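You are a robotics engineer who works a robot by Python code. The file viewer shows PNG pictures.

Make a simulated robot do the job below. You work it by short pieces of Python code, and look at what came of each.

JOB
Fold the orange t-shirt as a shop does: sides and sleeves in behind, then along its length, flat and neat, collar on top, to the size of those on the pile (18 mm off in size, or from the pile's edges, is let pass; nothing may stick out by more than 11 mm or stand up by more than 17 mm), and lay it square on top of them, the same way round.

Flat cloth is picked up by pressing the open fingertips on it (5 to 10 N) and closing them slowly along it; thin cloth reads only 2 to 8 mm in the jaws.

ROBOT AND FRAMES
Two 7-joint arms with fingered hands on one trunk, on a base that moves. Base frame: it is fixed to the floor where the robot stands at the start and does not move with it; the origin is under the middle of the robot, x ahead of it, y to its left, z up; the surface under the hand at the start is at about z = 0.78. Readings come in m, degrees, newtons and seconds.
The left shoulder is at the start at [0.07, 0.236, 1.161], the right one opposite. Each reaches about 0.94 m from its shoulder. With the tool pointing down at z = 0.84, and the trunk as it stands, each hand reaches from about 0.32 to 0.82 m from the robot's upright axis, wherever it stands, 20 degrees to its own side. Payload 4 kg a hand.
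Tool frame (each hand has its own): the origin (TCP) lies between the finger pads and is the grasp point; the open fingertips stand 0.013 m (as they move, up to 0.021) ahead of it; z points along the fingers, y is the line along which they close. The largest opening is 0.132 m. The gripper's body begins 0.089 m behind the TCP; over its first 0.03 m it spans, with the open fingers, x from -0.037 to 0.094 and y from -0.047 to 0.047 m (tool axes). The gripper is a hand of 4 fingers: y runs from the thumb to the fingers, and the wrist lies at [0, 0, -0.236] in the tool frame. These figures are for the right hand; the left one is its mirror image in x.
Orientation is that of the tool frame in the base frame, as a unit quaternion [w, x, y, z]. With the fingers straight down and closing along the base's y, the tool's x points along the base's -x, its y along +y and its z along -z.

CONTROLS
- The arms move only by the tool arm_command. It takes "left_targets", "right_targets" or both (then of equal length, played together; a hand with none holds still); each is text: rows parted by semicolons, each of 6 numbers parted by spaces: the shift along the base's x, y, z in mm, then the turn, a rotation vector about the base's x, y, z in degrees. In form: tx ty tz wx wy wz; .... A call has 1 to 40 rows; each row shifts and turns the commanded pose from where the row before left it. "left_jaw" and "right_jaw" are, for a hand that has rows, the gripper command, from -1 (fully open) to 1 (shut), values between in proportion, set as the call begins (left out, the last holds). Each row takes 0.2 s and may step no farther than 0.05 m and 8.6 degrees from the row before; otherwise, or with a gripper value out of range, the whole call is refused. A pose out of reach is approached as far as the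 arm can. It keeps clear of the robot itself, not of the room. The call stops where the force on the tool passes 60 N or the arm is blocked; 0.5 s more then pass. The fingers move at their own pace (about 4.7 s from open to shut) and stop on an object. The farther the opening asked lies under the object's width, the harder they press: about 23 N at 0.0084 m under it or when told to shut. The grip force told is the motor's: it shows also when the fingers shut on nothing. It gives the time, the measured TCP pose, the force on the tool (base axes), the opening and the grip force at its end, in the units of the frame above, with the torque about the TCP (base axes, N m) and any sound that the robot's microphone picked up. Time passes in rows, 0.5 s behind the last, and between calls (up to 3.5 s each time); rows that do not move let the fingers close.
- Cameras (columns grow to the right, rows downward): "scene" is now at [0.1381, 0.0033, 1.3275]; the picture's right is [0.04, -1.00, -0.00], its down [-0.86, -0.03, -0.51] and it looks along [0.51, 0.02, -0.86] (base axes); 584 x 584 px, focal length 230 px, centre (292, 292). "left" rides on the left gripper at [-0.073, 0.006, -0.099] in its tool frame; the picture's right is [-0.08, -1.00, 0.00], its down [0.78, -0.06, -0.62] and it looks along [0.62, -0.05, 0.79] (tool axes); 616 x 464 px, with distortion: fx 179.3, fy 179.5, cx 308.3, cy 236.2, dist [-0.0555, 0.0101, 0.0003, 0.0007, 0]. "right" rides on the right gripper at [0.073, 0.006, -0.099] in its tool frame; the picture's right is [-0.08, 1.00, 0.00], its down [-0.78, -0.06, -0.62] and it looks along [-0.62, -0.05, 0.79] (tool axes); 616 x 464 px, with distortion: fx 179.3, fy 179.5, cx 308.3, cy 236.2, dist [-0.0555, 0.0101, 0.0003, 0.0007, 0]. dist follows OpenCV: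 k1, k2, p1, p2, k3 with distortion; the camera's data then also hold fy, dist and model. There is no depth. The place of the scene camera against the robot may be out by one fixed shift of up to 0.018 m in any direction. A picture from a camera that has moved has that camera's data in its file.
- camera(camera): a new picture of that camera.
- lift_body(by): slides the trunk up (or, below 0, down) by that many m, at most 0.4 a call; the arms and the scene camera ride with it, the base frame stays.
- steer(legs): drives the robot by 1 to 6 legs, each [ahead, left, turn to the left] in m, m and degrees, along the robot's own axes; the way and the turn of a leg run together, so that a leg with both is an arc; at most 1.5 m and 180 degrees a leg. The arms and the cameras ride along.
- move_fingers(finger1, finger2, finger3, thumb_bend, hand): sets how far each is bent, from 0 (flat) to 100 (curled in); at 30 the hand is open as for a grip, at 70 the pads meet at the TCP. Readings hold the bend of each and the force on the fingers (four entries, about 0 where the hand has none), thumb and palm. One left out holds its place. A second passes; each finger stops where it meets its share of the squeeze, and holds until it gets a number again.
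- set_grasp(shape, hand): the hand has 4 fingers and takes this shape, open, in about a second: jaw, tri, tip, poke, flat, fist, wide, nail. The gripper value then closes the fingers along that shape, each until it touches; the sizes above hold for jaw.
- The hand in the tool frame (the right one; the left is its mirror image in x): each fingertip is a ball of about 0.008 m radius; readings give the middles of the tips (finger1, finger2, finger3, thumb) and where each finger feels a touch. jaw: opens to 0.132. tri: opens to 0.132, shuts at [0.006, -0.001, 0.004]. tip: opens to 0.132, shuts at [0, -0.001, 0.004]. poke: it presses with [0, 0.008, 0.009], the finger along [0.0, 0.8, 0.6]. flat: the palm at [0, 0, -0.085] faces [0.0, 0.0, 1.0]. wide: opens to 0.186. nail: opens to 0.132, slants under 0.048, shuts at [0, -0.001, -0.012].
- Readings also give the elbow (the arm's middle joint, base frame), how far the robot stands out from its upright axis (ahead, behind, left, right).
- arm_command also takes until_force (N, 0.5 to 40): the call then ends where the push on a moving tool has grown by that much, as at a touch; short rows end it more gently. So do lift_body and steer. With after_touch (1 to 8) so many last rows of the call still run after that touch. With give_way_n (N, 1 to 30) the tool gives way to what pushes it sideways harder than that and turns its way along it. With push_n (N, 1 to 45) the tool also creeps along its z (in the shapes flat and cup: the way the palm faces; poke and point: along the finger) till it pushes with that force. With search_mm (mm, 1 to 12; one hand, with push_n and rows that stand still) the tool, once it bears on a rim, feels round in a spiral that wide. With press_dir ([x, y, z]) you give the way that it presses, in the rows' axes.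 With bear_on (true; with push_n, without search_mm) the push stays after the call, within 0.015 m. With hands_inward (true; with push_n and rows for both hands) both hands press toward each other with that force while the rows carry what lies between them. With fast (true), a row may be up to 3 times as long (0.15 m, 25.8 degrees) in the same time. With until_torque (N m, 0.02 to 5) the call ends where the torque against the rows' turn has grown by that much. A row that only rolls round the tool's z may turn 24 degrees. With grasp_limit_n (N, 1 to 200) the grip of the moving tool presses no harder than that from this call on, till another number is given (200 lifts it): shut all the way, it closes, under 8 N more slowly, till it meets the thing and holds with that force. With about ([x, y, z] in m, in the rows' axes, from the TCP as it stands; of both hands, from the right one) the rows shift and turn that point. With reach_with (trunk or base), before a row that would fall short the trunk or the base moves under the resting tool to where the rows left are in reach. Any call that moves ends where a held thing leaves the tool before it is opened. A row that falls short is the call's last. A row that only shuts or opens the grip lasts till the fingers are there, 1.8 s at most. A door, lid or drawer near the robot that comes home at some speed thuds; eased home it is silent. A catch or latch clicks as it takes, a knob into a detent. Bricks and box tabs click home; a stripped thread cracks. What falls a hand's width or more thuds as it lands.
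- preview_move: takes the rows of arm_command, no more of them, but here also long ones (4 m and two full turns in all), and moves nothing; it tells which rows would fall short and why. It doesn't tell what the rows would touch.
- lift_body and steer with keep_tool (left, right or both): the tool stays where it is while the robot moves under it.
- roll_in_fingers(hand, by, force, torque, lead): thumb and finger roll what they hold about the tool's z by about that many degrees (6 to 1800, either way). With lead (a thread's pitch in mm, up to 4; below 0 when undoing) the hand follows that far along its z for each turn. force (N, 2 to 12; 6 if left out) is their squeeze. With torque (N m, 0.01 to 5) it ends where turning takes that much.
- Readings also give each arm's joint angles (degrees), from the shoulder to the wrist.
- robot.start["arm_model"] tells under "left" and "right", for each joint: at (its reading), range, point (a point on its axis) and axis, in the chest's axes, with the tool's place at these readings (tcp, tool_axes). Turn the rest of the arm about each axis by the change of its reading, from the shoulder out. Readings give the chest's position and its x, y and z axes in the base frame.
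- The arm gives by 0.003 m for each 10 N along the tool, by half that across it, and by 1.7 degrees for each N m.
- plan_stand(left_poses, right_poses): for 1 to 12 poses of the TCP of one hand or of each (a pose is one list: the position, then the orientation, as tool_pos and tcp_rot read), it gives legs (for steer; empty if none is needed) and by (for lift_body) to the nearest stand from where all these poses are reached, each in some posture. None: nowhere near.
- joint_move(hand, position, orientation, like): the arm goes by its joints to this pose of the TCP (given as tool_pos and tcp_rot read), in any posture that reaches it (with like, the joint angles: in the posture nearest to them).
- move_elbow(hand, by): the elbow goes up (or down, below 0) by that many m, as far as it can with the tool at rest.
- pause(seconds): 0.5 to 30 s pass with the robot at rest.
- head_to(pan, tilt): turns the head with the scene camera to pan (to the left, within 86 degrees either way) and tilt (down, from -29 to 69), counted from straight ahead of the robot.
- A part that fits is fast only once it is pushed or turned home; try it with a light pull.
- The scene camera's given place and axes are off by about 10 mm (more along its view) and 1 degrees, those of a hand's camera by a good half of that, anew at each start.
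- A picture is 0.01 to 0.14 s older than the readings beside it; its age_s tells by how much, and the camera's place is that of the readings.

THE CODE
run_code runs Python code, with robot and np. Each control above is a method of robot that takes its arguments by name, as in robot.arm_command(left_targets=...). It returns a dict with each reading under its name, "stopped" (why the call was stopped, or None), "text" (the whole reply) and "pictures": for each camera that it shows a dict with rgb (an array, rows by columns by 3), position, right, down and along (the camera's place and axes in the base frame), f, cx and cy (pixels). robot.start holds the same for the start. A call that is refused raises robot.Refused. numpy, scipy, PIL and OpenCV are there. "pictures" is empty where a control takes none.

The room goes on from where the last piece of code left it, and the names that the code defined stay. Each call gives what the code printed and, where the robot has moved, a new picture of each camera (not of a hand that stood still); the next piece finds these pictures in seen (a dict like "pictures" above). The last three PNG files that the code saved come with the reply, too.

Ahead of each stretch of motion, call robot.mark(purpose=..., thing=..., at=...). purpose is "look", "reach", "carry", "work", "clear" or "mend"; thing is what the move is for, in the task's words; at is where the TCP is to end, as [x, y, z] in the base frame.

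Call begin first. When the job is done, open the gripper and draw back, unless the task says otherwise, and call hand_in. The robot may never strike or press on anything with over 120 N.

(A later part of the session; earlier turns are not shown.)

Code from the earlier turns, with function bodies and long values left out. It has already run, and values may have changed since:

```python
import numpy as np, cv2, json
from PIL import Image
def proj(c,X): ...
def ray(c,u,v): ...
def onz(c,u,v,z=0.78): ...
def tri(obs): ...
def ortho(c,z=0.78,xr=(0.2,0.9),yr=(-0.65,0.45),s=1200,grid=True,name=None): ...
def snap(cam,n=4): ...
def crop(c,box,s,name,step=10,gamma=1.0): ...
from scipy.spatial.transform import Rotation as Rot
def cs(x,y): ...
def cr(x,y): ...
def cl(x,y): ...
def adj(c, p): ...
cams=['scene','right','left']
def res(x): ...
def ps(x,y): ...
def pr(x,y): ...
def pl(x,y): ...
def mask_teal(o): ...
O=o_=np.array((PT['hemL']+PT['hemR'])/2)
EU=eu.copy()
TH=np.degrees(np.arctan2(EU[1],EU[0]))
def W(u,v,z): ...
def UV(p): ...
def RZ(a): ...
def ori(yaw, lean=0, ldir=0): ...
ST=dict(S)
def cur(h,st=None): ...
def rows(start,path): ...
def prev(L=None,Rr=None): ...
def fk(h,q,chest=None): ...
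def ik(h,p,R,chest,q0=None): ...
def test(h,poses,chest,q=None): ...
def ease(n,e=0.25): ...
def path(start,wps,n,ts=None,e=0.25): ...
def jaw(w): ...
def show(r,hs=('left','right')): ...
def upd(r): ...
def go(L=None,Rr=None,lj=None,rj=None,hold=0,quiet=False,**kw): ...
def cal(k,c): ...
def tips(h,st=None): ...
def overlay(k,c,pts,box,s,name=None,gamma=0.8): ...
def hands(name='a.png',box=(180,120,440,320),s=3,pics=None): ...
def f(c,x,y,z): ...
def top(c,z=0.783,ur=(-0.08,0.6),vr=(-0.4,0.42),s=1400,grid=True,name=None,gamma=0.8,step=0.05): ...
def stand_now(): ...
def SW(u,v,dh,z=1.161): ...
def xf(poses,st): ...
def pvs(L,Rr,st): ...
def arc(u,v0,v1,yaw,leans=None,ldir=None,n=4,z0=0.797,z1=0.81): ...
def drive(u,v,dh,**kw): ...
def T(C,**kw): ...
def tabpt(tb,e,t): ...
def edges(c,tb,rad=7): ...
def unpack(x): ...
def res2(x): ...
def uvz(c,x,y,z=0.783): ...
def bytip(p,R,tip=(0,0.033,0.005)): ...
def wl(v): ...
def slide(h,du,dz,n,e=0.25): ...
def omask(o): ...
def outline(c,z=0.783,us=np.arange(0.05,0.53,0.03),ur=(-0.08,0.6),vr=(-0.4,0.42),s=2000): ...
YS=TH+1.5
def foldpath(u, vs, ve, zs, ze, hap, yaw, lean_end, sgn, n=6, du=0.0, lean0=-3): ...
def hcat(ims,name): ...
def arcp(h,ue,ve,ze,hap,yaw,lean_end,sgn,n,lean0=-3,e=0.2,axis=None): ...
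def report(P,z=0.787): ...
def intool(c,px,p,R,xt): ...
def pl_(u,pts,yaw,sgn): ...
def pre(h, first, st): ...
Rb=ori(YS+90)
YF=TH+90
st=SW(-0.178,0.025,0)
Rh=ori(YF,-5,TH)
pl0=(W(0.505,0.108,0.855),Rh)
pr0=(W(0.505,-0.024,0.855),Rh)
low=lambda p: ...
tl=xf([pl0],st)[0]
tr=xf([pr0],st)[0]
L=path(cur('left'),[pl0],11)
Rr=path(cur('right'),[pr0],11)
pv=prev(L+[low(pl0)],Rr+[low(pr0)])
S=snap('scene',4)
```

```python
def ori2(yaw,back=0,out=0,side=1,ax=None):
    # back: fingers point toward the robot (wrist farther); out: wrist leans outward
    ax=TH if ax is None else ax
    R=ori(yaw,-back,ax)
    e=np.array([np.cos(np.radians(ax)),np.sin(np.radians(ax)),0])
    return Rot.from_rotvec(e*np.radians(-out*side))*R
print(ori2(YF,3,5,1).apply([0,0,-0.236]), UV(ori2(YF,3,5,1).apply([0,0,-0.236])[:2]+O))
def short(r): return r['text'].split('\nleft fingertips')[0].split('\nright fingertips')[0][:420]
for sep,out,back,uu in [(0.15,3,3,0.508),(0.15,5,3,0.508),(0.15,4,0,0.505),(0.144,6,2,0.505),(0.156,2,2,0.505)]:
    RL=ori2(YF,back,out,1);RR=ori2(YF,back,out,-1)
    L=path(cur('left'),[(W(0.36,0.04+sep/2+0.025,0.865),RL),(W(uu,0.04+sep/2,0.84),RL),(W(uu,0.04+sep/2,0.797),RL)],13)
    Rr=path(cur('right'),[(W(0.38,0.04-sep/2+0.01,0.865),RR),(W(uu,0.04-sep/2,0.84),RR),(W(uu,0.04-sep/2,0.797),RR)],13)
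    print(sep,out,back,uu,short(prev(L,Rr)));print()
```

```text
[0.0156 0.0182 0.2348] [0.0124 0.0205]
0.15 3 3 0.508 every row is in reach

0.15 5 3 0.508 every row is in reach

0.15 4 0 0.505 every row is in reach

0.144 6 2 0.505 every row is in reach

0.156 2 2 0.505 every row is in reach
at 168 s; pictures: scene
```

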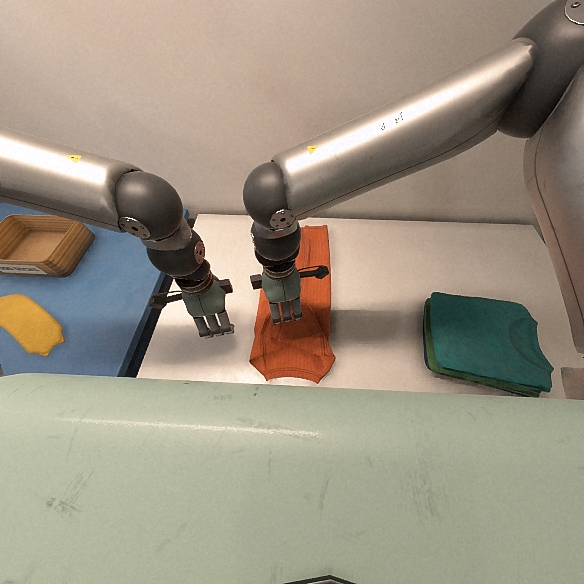

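```python
for sep,out,back,uu in [(0.144,3,3,0.508),(0.14,4,3,0.508),(0.136,4,3,0.508),(0.14,3,4,0.508),(0.144,2,4,0.51)]:
    RL=ori2(YF,back,out,1);RR=ori2(YF,back,out,-1)
    L=path(cur('left'),[(W(0.36,0.04+sep/2+0.025,0.865),RL),(W(uu,0.04+sep/2,0.84),RL),(W(uu,0.04+sep/2,0.797),RL)],13)
    Rr=path(cur('right'),[(W(0.38,0.04-sep/2+0.01,0.865),RR),(W(uu,0.04-sep/2,0.84),RR),(W(uu,0.04-sep/2,0.797),RR)],13)
    print(sep,out,back,uu,short(prev(L,Rr)));print()
```

```text
0.144 3 3 0.508 every row is in reach

0.14 4 3 0.508 every row is in reach

0.136 4 3 0.508 every row is in reach

0.14 3 4 0.508 every row is in reach

0.144 2 4 0.51 left hand would fall short: row 10 (row 10: the arm would meet the other arm; short by 0.022 m and 0.0 degrees; another posture of the arm reaches the last pose; with reach_with the robot looks for a place from which the rows are in reach)

at 168 s; pictures: scene
```

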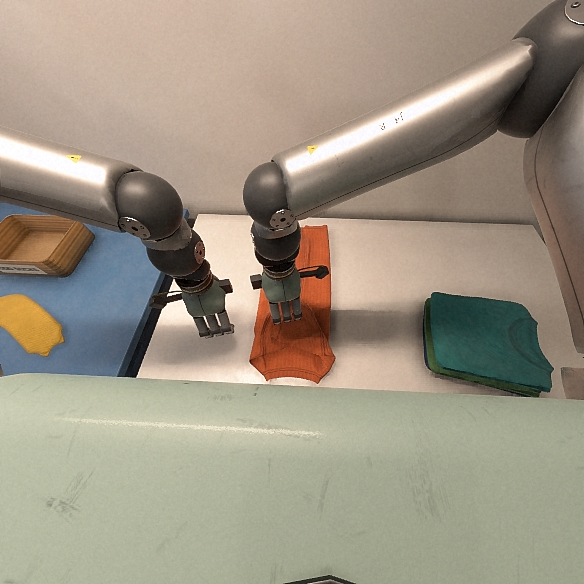

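```python
sep,out,back,uu=0.14,4,3,0.508
RL=ori2(YF,back,out,1);RR=ori2(YF,back,out,-1)
L=path(cur('left'),[(W(0.36,0.04+sep/2+0.03,0.865),RL),(W(uu,0.04+sep/2,0.832),RL)],11)
Rr=path(cur('right'),[(W(0.38,0.04-sep/2+0.01,0.865),RR),(W(uu,0.04-sep/2,0.832),RR)],11)
t=short(prev(L,Rr));print(t)
if t.startswith('every'):
    robot.mark(purpose='reach',thing='hem corners of the orange t-shirt',at=[float(x) for x in W(uu,0.04-sep/2,0.797)])
    r=go(L,Rr)
    P={k:snap(k,3) for k in cams}
    ims=[top(cal(k,P[k]),z=0.785,ur=(0.36,0.6),vr=(-0.12,0.2),s=1800,step=0.02) for k in ('left','right')]
    hcat(ims,'a.png')
    top(cal('scene',P['scene']),z=0.787,ur=(0,0.6),vr=(-0.2,0.3),s=1600,name='t.png')
    for h in ('left','right'): print(h,[UV(p).round(3).tolist()+[round(p[2],3)] for p in tips(h)])
```

```text
every row is in reach
t 171.8 stopped: None
  left [0.865  0.0465 0.8314] uv [0.5078 0.1111] F [0.0, 0.0, 0.0] w 0.0436 g 0.0 ff [0.0, 0.0, 0.1, 0.1, 0.0, 0.1] q [ 102   -1 -133   46  -63   42  -38]
  right [ 0.8412 -0.0902  0.8316] uv [ 0.5071 -0.0276] F [0.8, 0.2, 0.1] w 0.0439 g 0.1 ff [0.0, 0.0, 0.0, 0.0, 0.1, 0.0] q [ 100   -6 -133   39  -65   44  -39]
left [[0.479, 0.134, np.float64(0.826)], [0.478, 0.111, np.float64(0.828)], [0.478, 0.088, np.float64(0.83)], [0.539, 0.11, np.float64(0.827)]]
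right [[0.477, -0.05, np.float64(0.827)], [0.477, -0.028, np.float64(0.829)], [0.478, -0.005, np.float64(0.829)], [0.538, -0.027, np.float64(0.826)]]
at 172 s; pictures: scene, right, left, a.png, t.png
```

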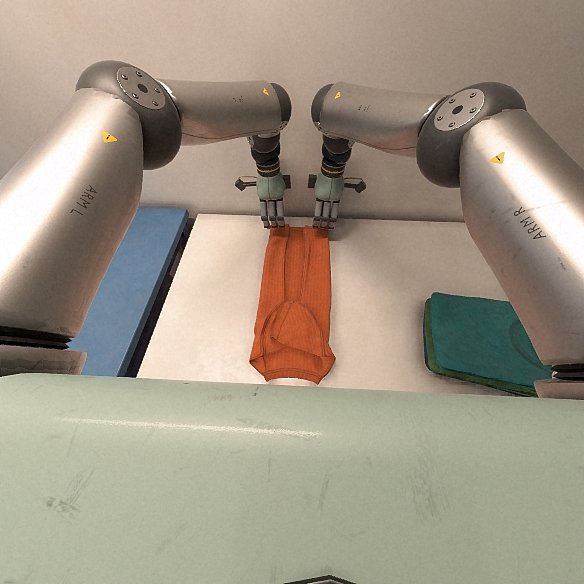

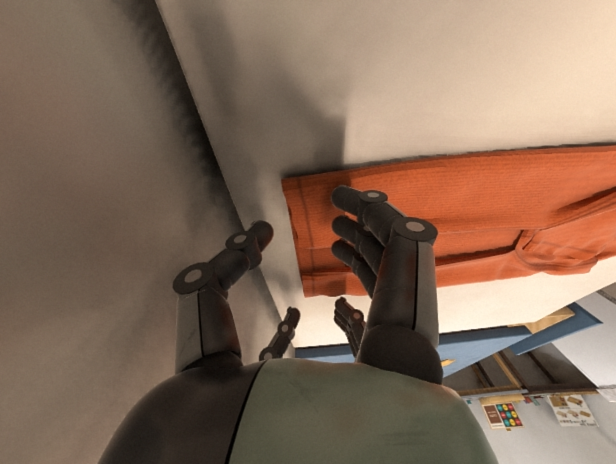

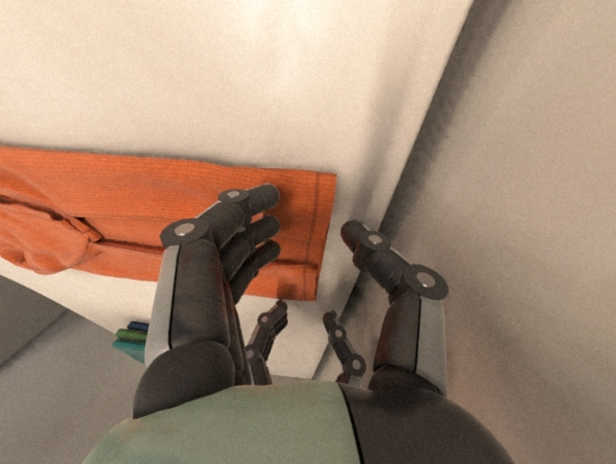

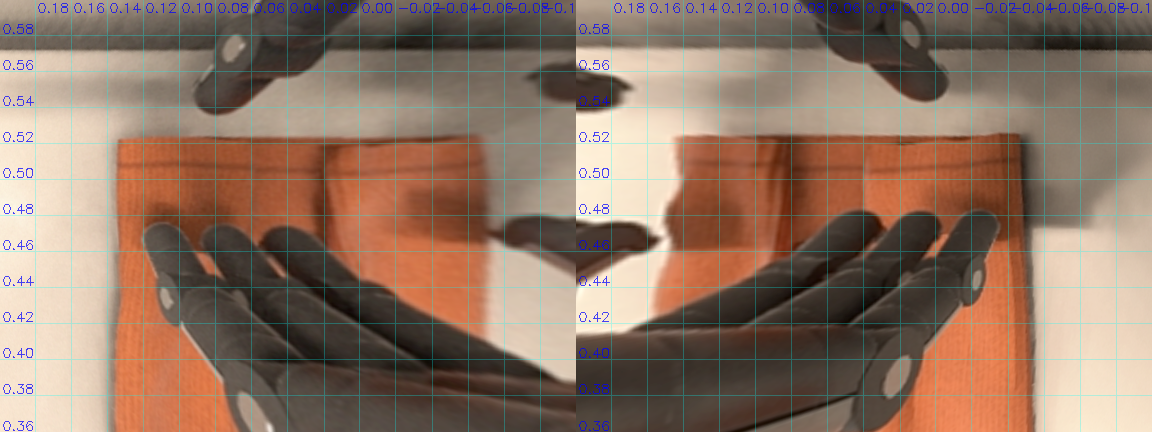

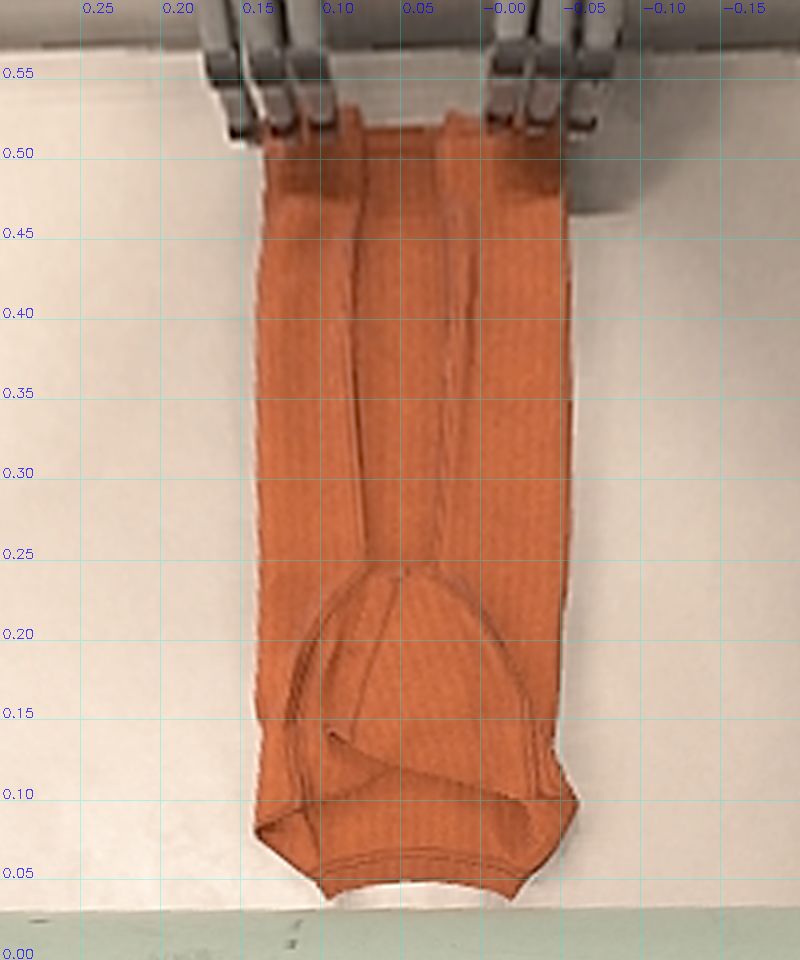

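```python
uu=0.507
L=path(cur('left'),[(W(uu,0.1095,0.803),RL)],3)
Rr=path(cur('right'),[(W(uu,-0.0285,0.803),RR)],3)
t=short(prev(L,Rr));print(t)
if t.startswith('every'):
    r=go(L,Rr)
    if not r['stopped']:
        r=go([],[],hold=5,push_n=6)
        if not r['stopped']:
            r=go([],[],lj=1,rj=1,hold=4,push_n=6)
    P={k:snap(k,3) for k in cams}
    hands('a.png',pics={k:P[k] for k in ('left','right')})
    top(cal('scene',P['scene']),z=0.787,ur=(0,0.6),vr=(-0.2,0.3),s=1600,name='t.png')
```

```text
every row is in reach
t 173.6 stopped: None
  left [0.8646 0.0451 0.8036] uv [0.5077 0.1097] F [-0.2, 0.0, 0.1] w 0.0436 g 0.1 ff [0.1, 0.1, 0.0, 0.0, 0.0, 0.1] q [  98   -1 -133   45  -61   41  -38]
  right [ 0.8416 -0.0921  0.8036] uv [ 0.5078 -0.0295] F [0.6, 0.3, 0.1] w 0.0439 g 0.0 ff [0.1, 0.0, 0.0, 0.1, 0.1, 0.1] q [  96   -6 -133   38  -63   43  -38]
t 175.1 stopped: None
  left [0.8632 0.0452 0.7954] uv [0.5063 0.1095] F [0.3, 0.1, 4.6] w 0.0436 g 0.1 ff [0.0, 0.1, 0.1, 0.0, 1.8, 0.1] q [  98   -1 -133   44  -60   40  -38]
  right [ 0.841  -0.0914  0.7943] uv [ 0.5071 -0.0289] F [1.1, 0.3, 5.4] w 0.0439 g 0.0 ff [0.1, 0.0, 0.1, 0.1, 0.0, 0.1] q [  95   -7 -134   37  -62   43  -38]
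t 178.8 stopped: None
  left [0.8632 0.0443 0.796 ] uv [0.5064 0.1086] F [-0.2, -0.7, 5.4] w 0.0 g 22.8 ff [0.0, 0.1, 0.0, 0.0, 0.0, 0.1] q [  98   -1 -133   44  -60   41  -38]
  right [ 0.8416 -0.0911  0.7947] uv [ 0.5076 -0.0285] F [1.8, 0.7, 5.1] w 0.0 g 22.8 ff [0.1, 0.0, 0.0, 0.0, 0.1, 0.0] q [  95   -7 -134   37  -62   43  -38]
at 179 s; pictures: scene, right, left, a.png, t.png
```

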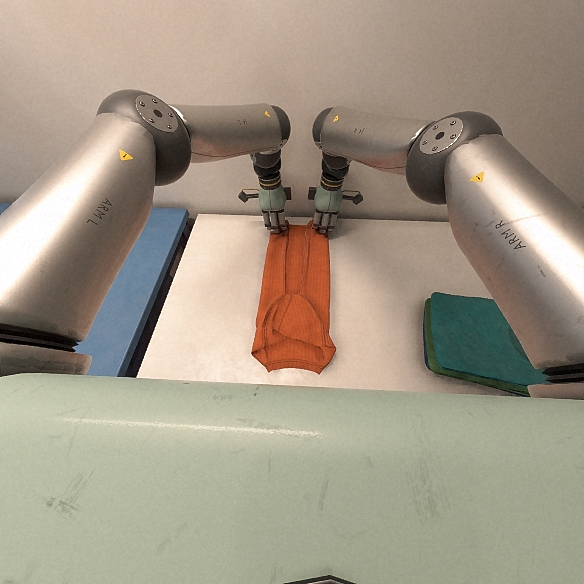

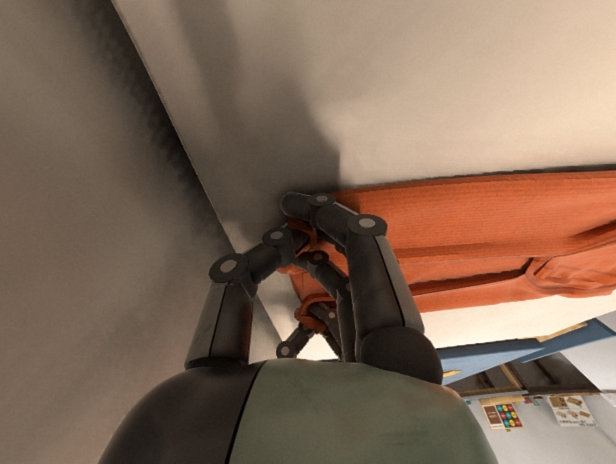

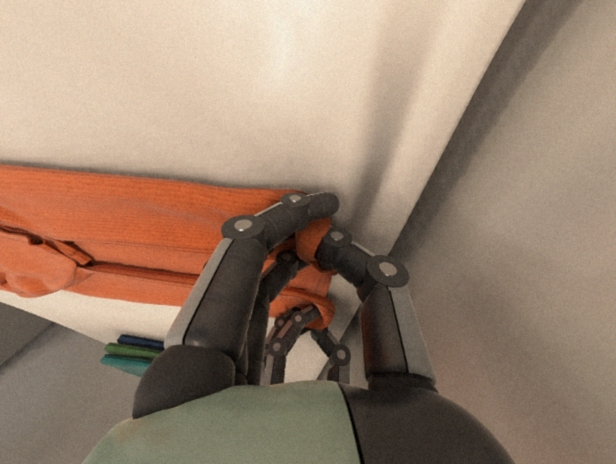

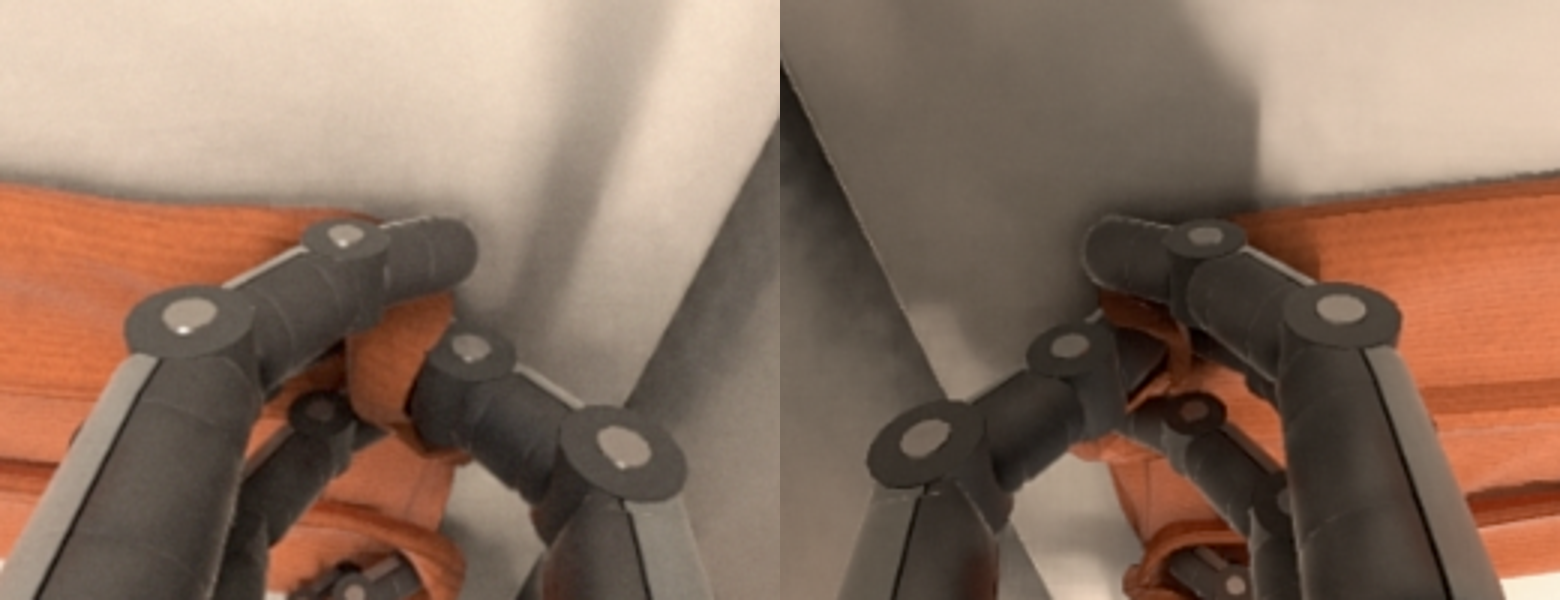

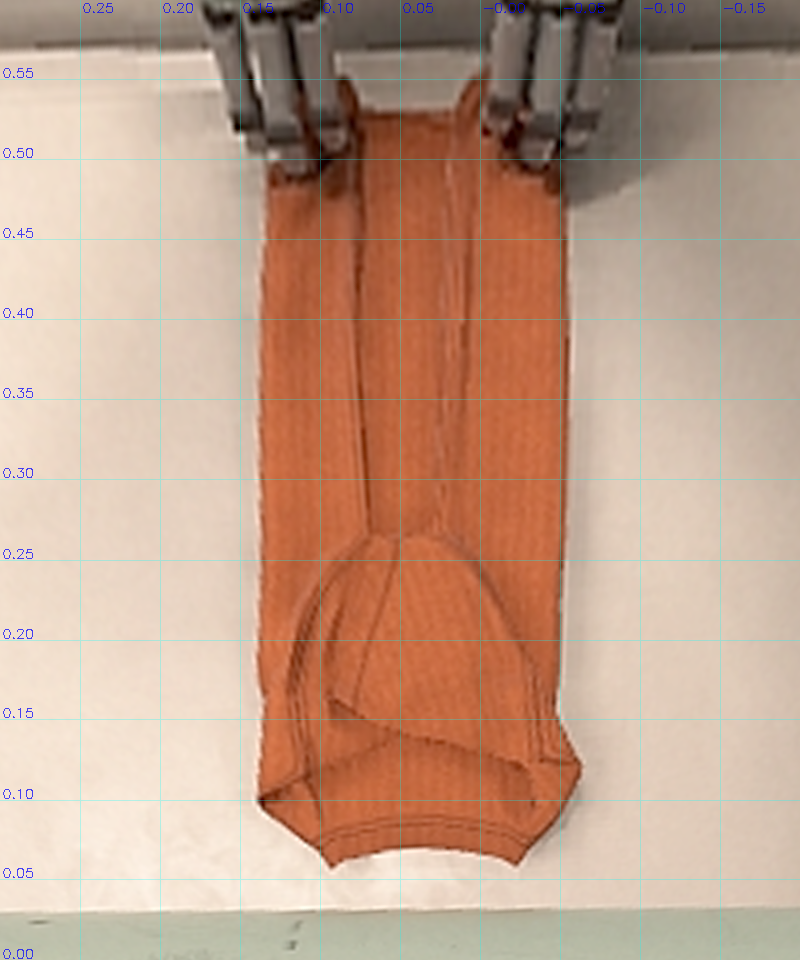

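```python
vl,vr=0.1090,-0.0290
def RR2(lean,out=4): return ori2(YF,-lean,out,1),ori2(YF,-lean,out,-1)
wp=[(0.497,0.83,-1),(0.465,0.875,5),(0.41,0.912,12),(0.365,0.922,16)]
L=path(cur('left'),[(W(u,vl,z),RR2(l)[0]) for u,z,l in wp],11)
Rr=path(cur('right'),[(W(u,vr,z),RR2(l)[1]) for u,z,l in wp],11)
t=short(prev(L,Rr));print(t)
for bu in (-0.281,-0.31):
  for le in (25,35,45):
    st=SW(bu,0.024,0.5)
    wp2=[(0.365+bu+0.171,0.922,16),(0.2,0.885,(16+le)/2),(0.13,0.83,le)]
    L2=[(W(u,vl,z),RR2(l)[0]) for u,z,l in wp2];R2=[(W(u,vr,z),RR2(l)[1]) for u,z,l in wp2]
    print(bu,le,pvs(L2,R2,st)[:300])
if t.startswith('every'):
    robot.mark(purpose='work',thing='fold the hem of the orange t-shirt up to its shoulders',at=[float(x) for x in W(0.135,vr,0.83)])
    r=go(L,Rr)
    P={k:snap(k,3) for k in cams}
    hands('a.png',pics={k:P[k] for k in ('left','right')})
    crop(P['scene'],(200,150,400,400),4,'s.png')
```

```text
every row is in reach
-0.281 25 every row is in reach
-0.281 35 left hand would fall short: row 3 (row 3: the arm would meet the other arm; short by 0.007 m and 1.0 degrees; another posture of the arm reaches the last pose; with reach_with the robot looks for a place from which the rows are in reach)
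-0.281 45 left hand would fall short: row 3 (row 3: the arm would meet the other arm; short by 0.042 m and 7.0 degrees; another posture of the arm reaches the last pose; with reach_with the robot looks for a place from which the rows are in reach)
-0.31 25 every row is in reach
-0.31 35 every row is in reach
-0.31 45 left hand would fall short: row 3 (row 3: the arm would meet the other arm; short by 0.031 m and 5.0 degrees; another posture of the arm reaches the last pose; with reach_with the robot looks for a place from which the rows are in reach)
t 181.6 stopped: None
  left [0.7235 0.0689 0.9191] uv [0.3646 0.1097] F [0.2, -0.4, -0.4] w 0.0 g 22.6 ff [0.0, 0.0, 0.0, 0.0, 0.0, 0.1] q [ 117   27 -112  113  -66    2   -4]
  right [ 0.6996 -0.0686  0.9187] uv [ 0.3638 -0.0299] F [0.9, 0.5, -0.4] w 0.0 g 23.3 ff [0.1, 0.0, 0.1, 0.1, 0.1, 0.0] q [ 114   22 -109  111  -69    2   -2]
at 182 s; pictures: scene, right, left, a.png, s.png
```

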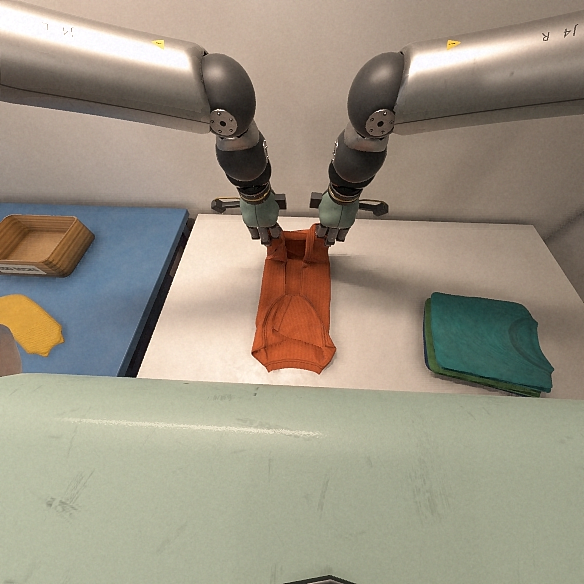

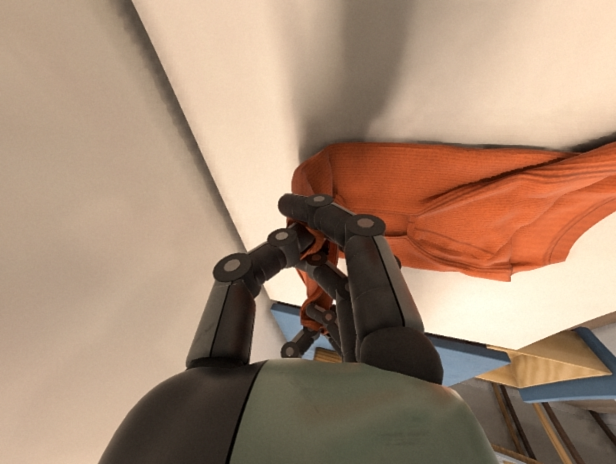

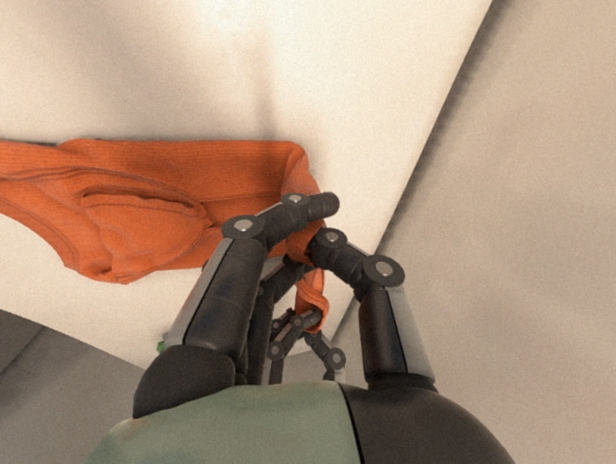

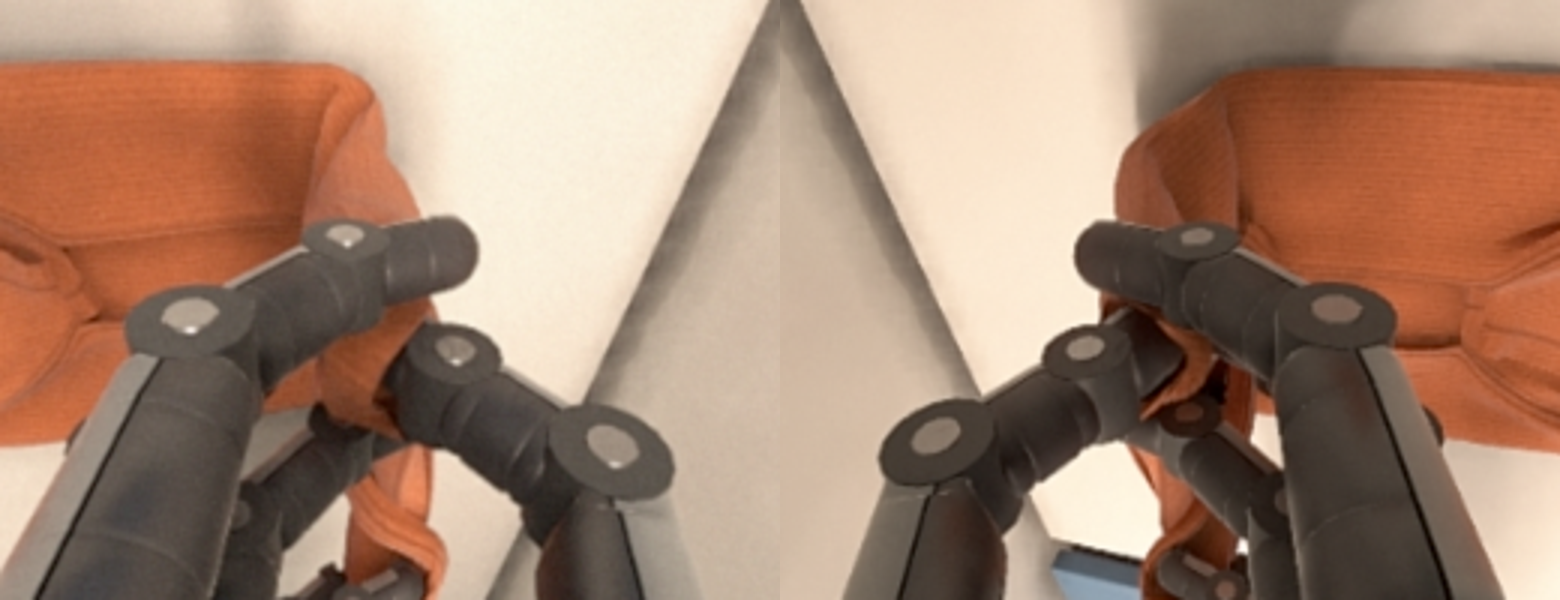

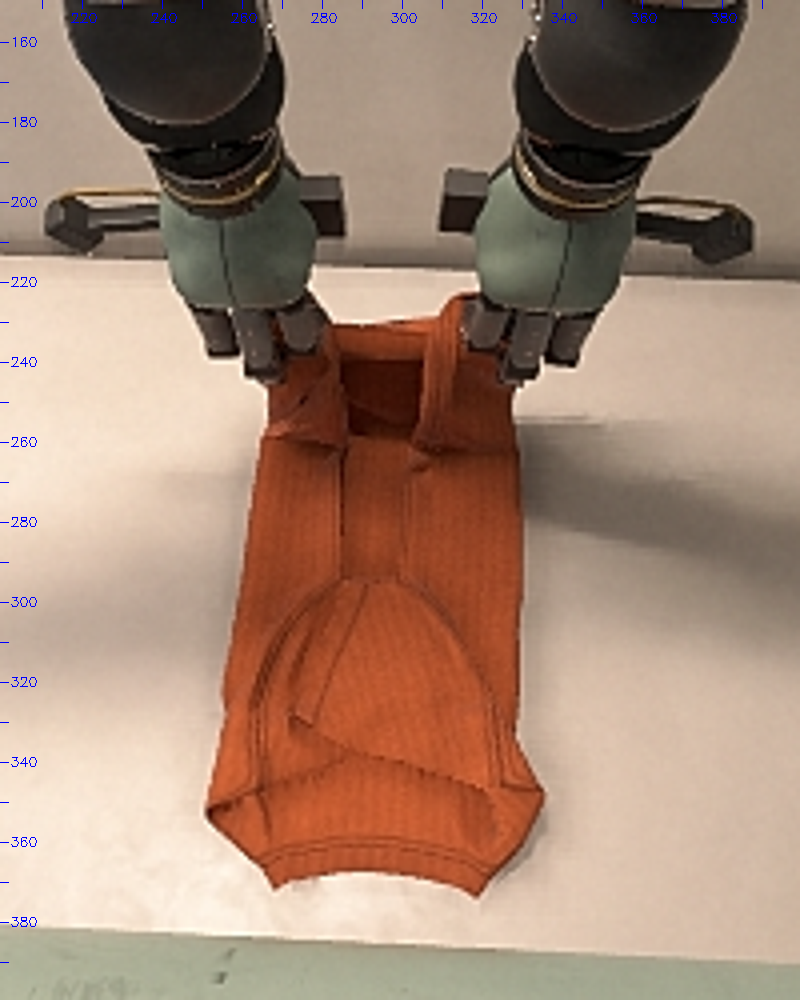

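```python
r=drive(-0.296,0.024,0.3)
if not r['stopped']:
    wp=[(0.2,0.89,22),(0.165,0.85,27)]
    L=path(cur('left'),[(W(u,vl,z),RR2(l)[0]) for u,z,l in wp],6)
    Rr=path(cur('right'),[(W(u,vr,z),RR2(l)[1]) for u,z,l in wp],6)
    t=short(prev(L,Rr));print(t)
    if t.startswith('every'): r=go(L,Rr)
P={k:snap(k,3) for k in cams}
crop(P['scene'],(200,150,400,400),4,'s.png')
ims=[top(cal(k,P[k]),z=0.793,ur=(0.0,0.4),vr=(-0.12,0.2),s=1800,step=0.02) for k in ('left','right')]
hcat(ims,'a.png')
top(cal('scene',P['scene']),z=0.787,ur=(0,0.42),vr=(-0.15,0.25),s=2200,name='t.png',step=0.02)
```

```text
t 183.5 stopped: None
  left [0.5998 0.0881 0.9183] uv [0.2394 0.1081] F [0.1, -0.6, -0.5] w 0.0 g 22.6 ff [0.0, 0.0, 0.0, 0.0, 0.1, 0.1] q [ 117   27 -113  114  -66    2   -4]
  right [ 0.5757 -0.0493  0.9187] uv [ 0.2384 -0.0314] F [0.6, 0.8, -0.5] w 0.0 g 22.9 ff [0.0, 0.0, 0.0, 0.1, 0.0, 0.0] q [ 114   22 -109  111  -69    2   -1]
base [0.0564, 0.0956, -9.8] [-0.298  0.025] -0.2
every row is in reach
t 186.0 stopped: None
  left [0.5282 0.1014 0.8499] uv [0.1666 0.1093] F [0.4, -0.5, -0.3] w 0.0 g 23.0 ff [0.1, 0.0, 0.0, 0.1, 0.0, 0.0] q [ 111   24 -118  133  -67  -26   17]
  right [ 0.5055 -0.0346  0.8495] uv [ 0.1668 -0.0286] F [0.4, 0.4, 0.2] w 0.0 g 22.7 ff [0.0, 0.0, 0.0, 0.1, 0.0, 0.1] q [ 108   17 -114  129  -71  -25   21]
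at 186 s; pictures: scene, right, left, s.png, a.png, t.png
```

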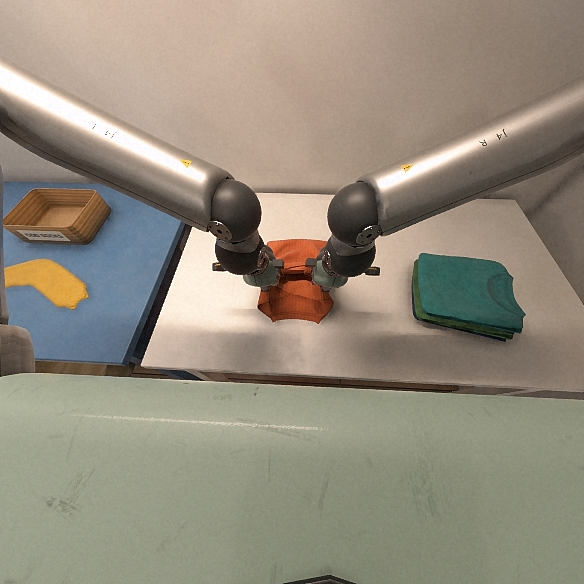

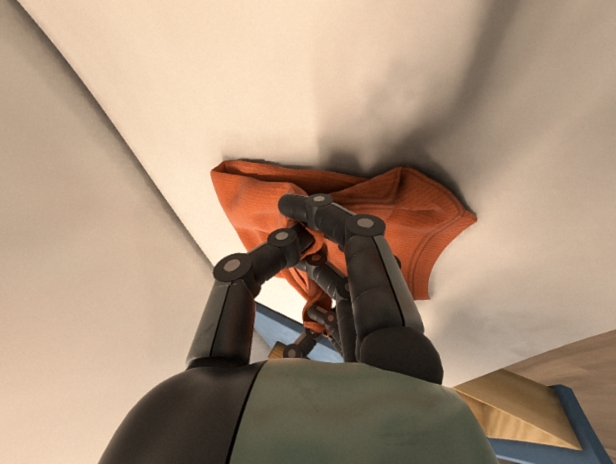

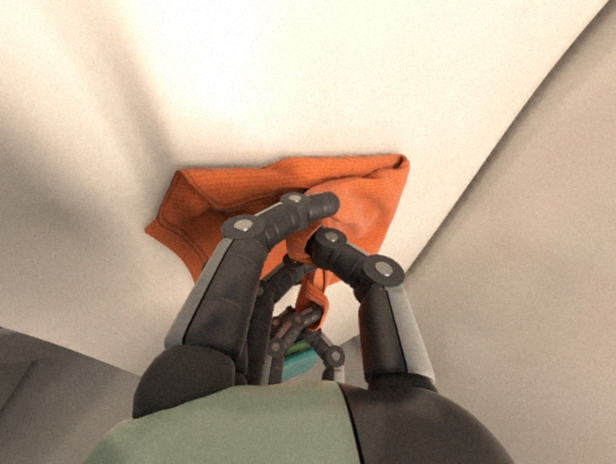

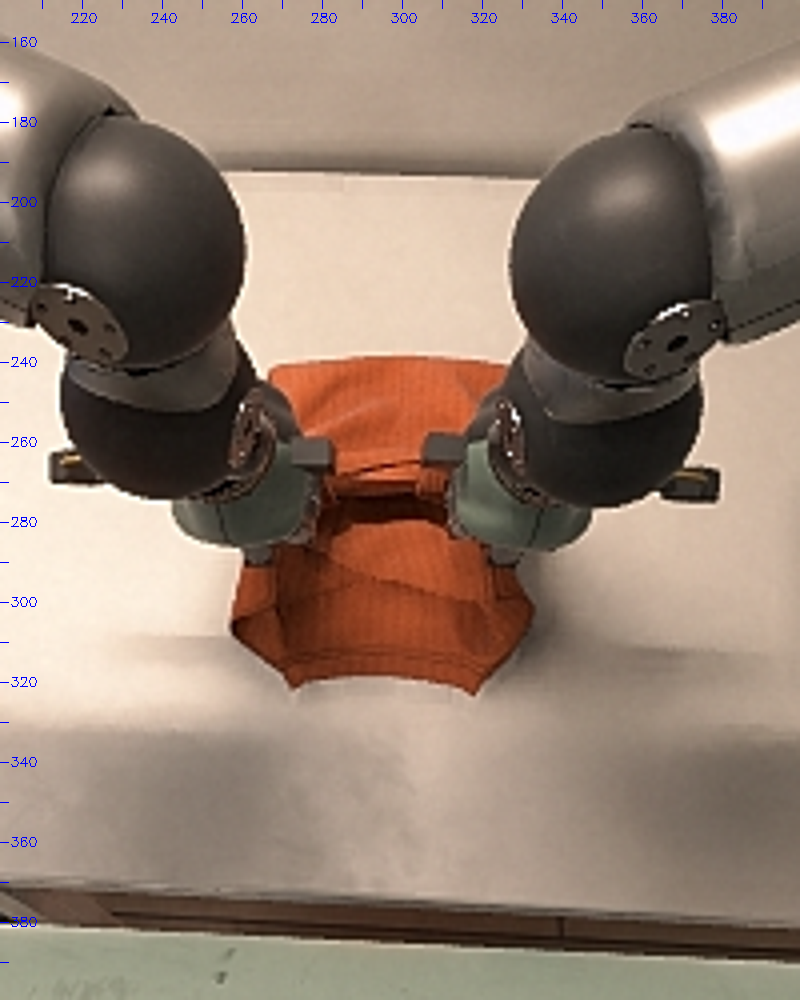

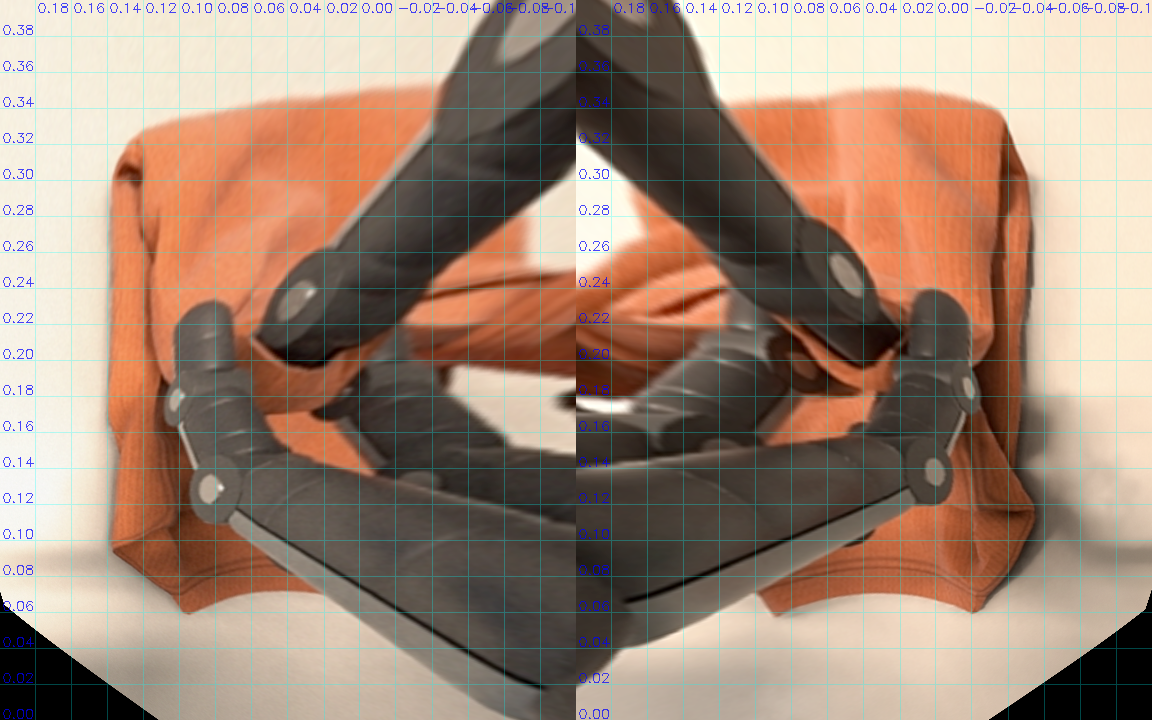

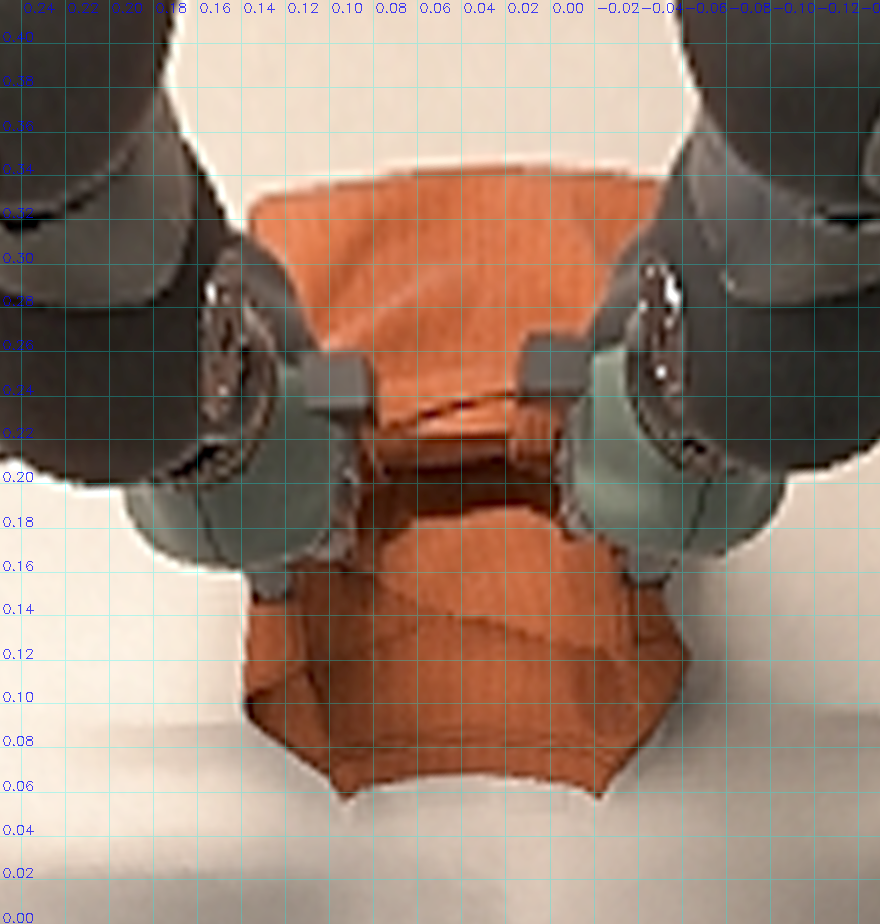

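```python
L=path(cur('left'),[(W(0.130,vl,0.830),RR2(30)[0])],4)
Rr=path(cur('right'),[(W(0.126,vr,0.830),RR2(30)[1])],4)
t=short(prev(L,Rr));print(t)
if t.startswith('every'): r=go(L,Rr)
P={k:snap(k,3) for k in cams}
ims=[top(cal(k,P[k]),z=0.805,ur=(0.0,0.4),vr=(-0.12,0.2),s=1800,step=0.02) for k in ('left','right')]
hcat(ims,'a.png')
top(cal('scene',P['scene']),z=0.805,ur=(0,0.42),vr=(-0.15,0.25),s=2200,name='t.png',step=0.02)
hands('b.png',pics={k:P[k] for k in ('left','right')},box=(160,100,480,340),s=2.5 if False else 3)
```

```text
every row is in reach
t 187.2 stopped: None
  left [0.4921 0.1067 0.8299] uv [0.1301 0.1086] F [0.3, -0.7, -0.1] w 0.0 g 22.6 ff [0.1, 0.0, 0.0, 0.1, 0.0, 0.1] q [ 109   16 -121  139  -72  -34   32]
  right [ 0.4655 -0.0283  0.8308] uv [ 0.1263 -0.029 ] F [0.9, 0.4, -0.4] w 0.0 g 23.1 ff [0.1, 0.1, 0.0, 0.0, 0.0, 0.0] q [ 110    8 -120  136  -72  -32   37]
at 188 s; pictures: scene, right, left, a.png, t.png, b.png
```

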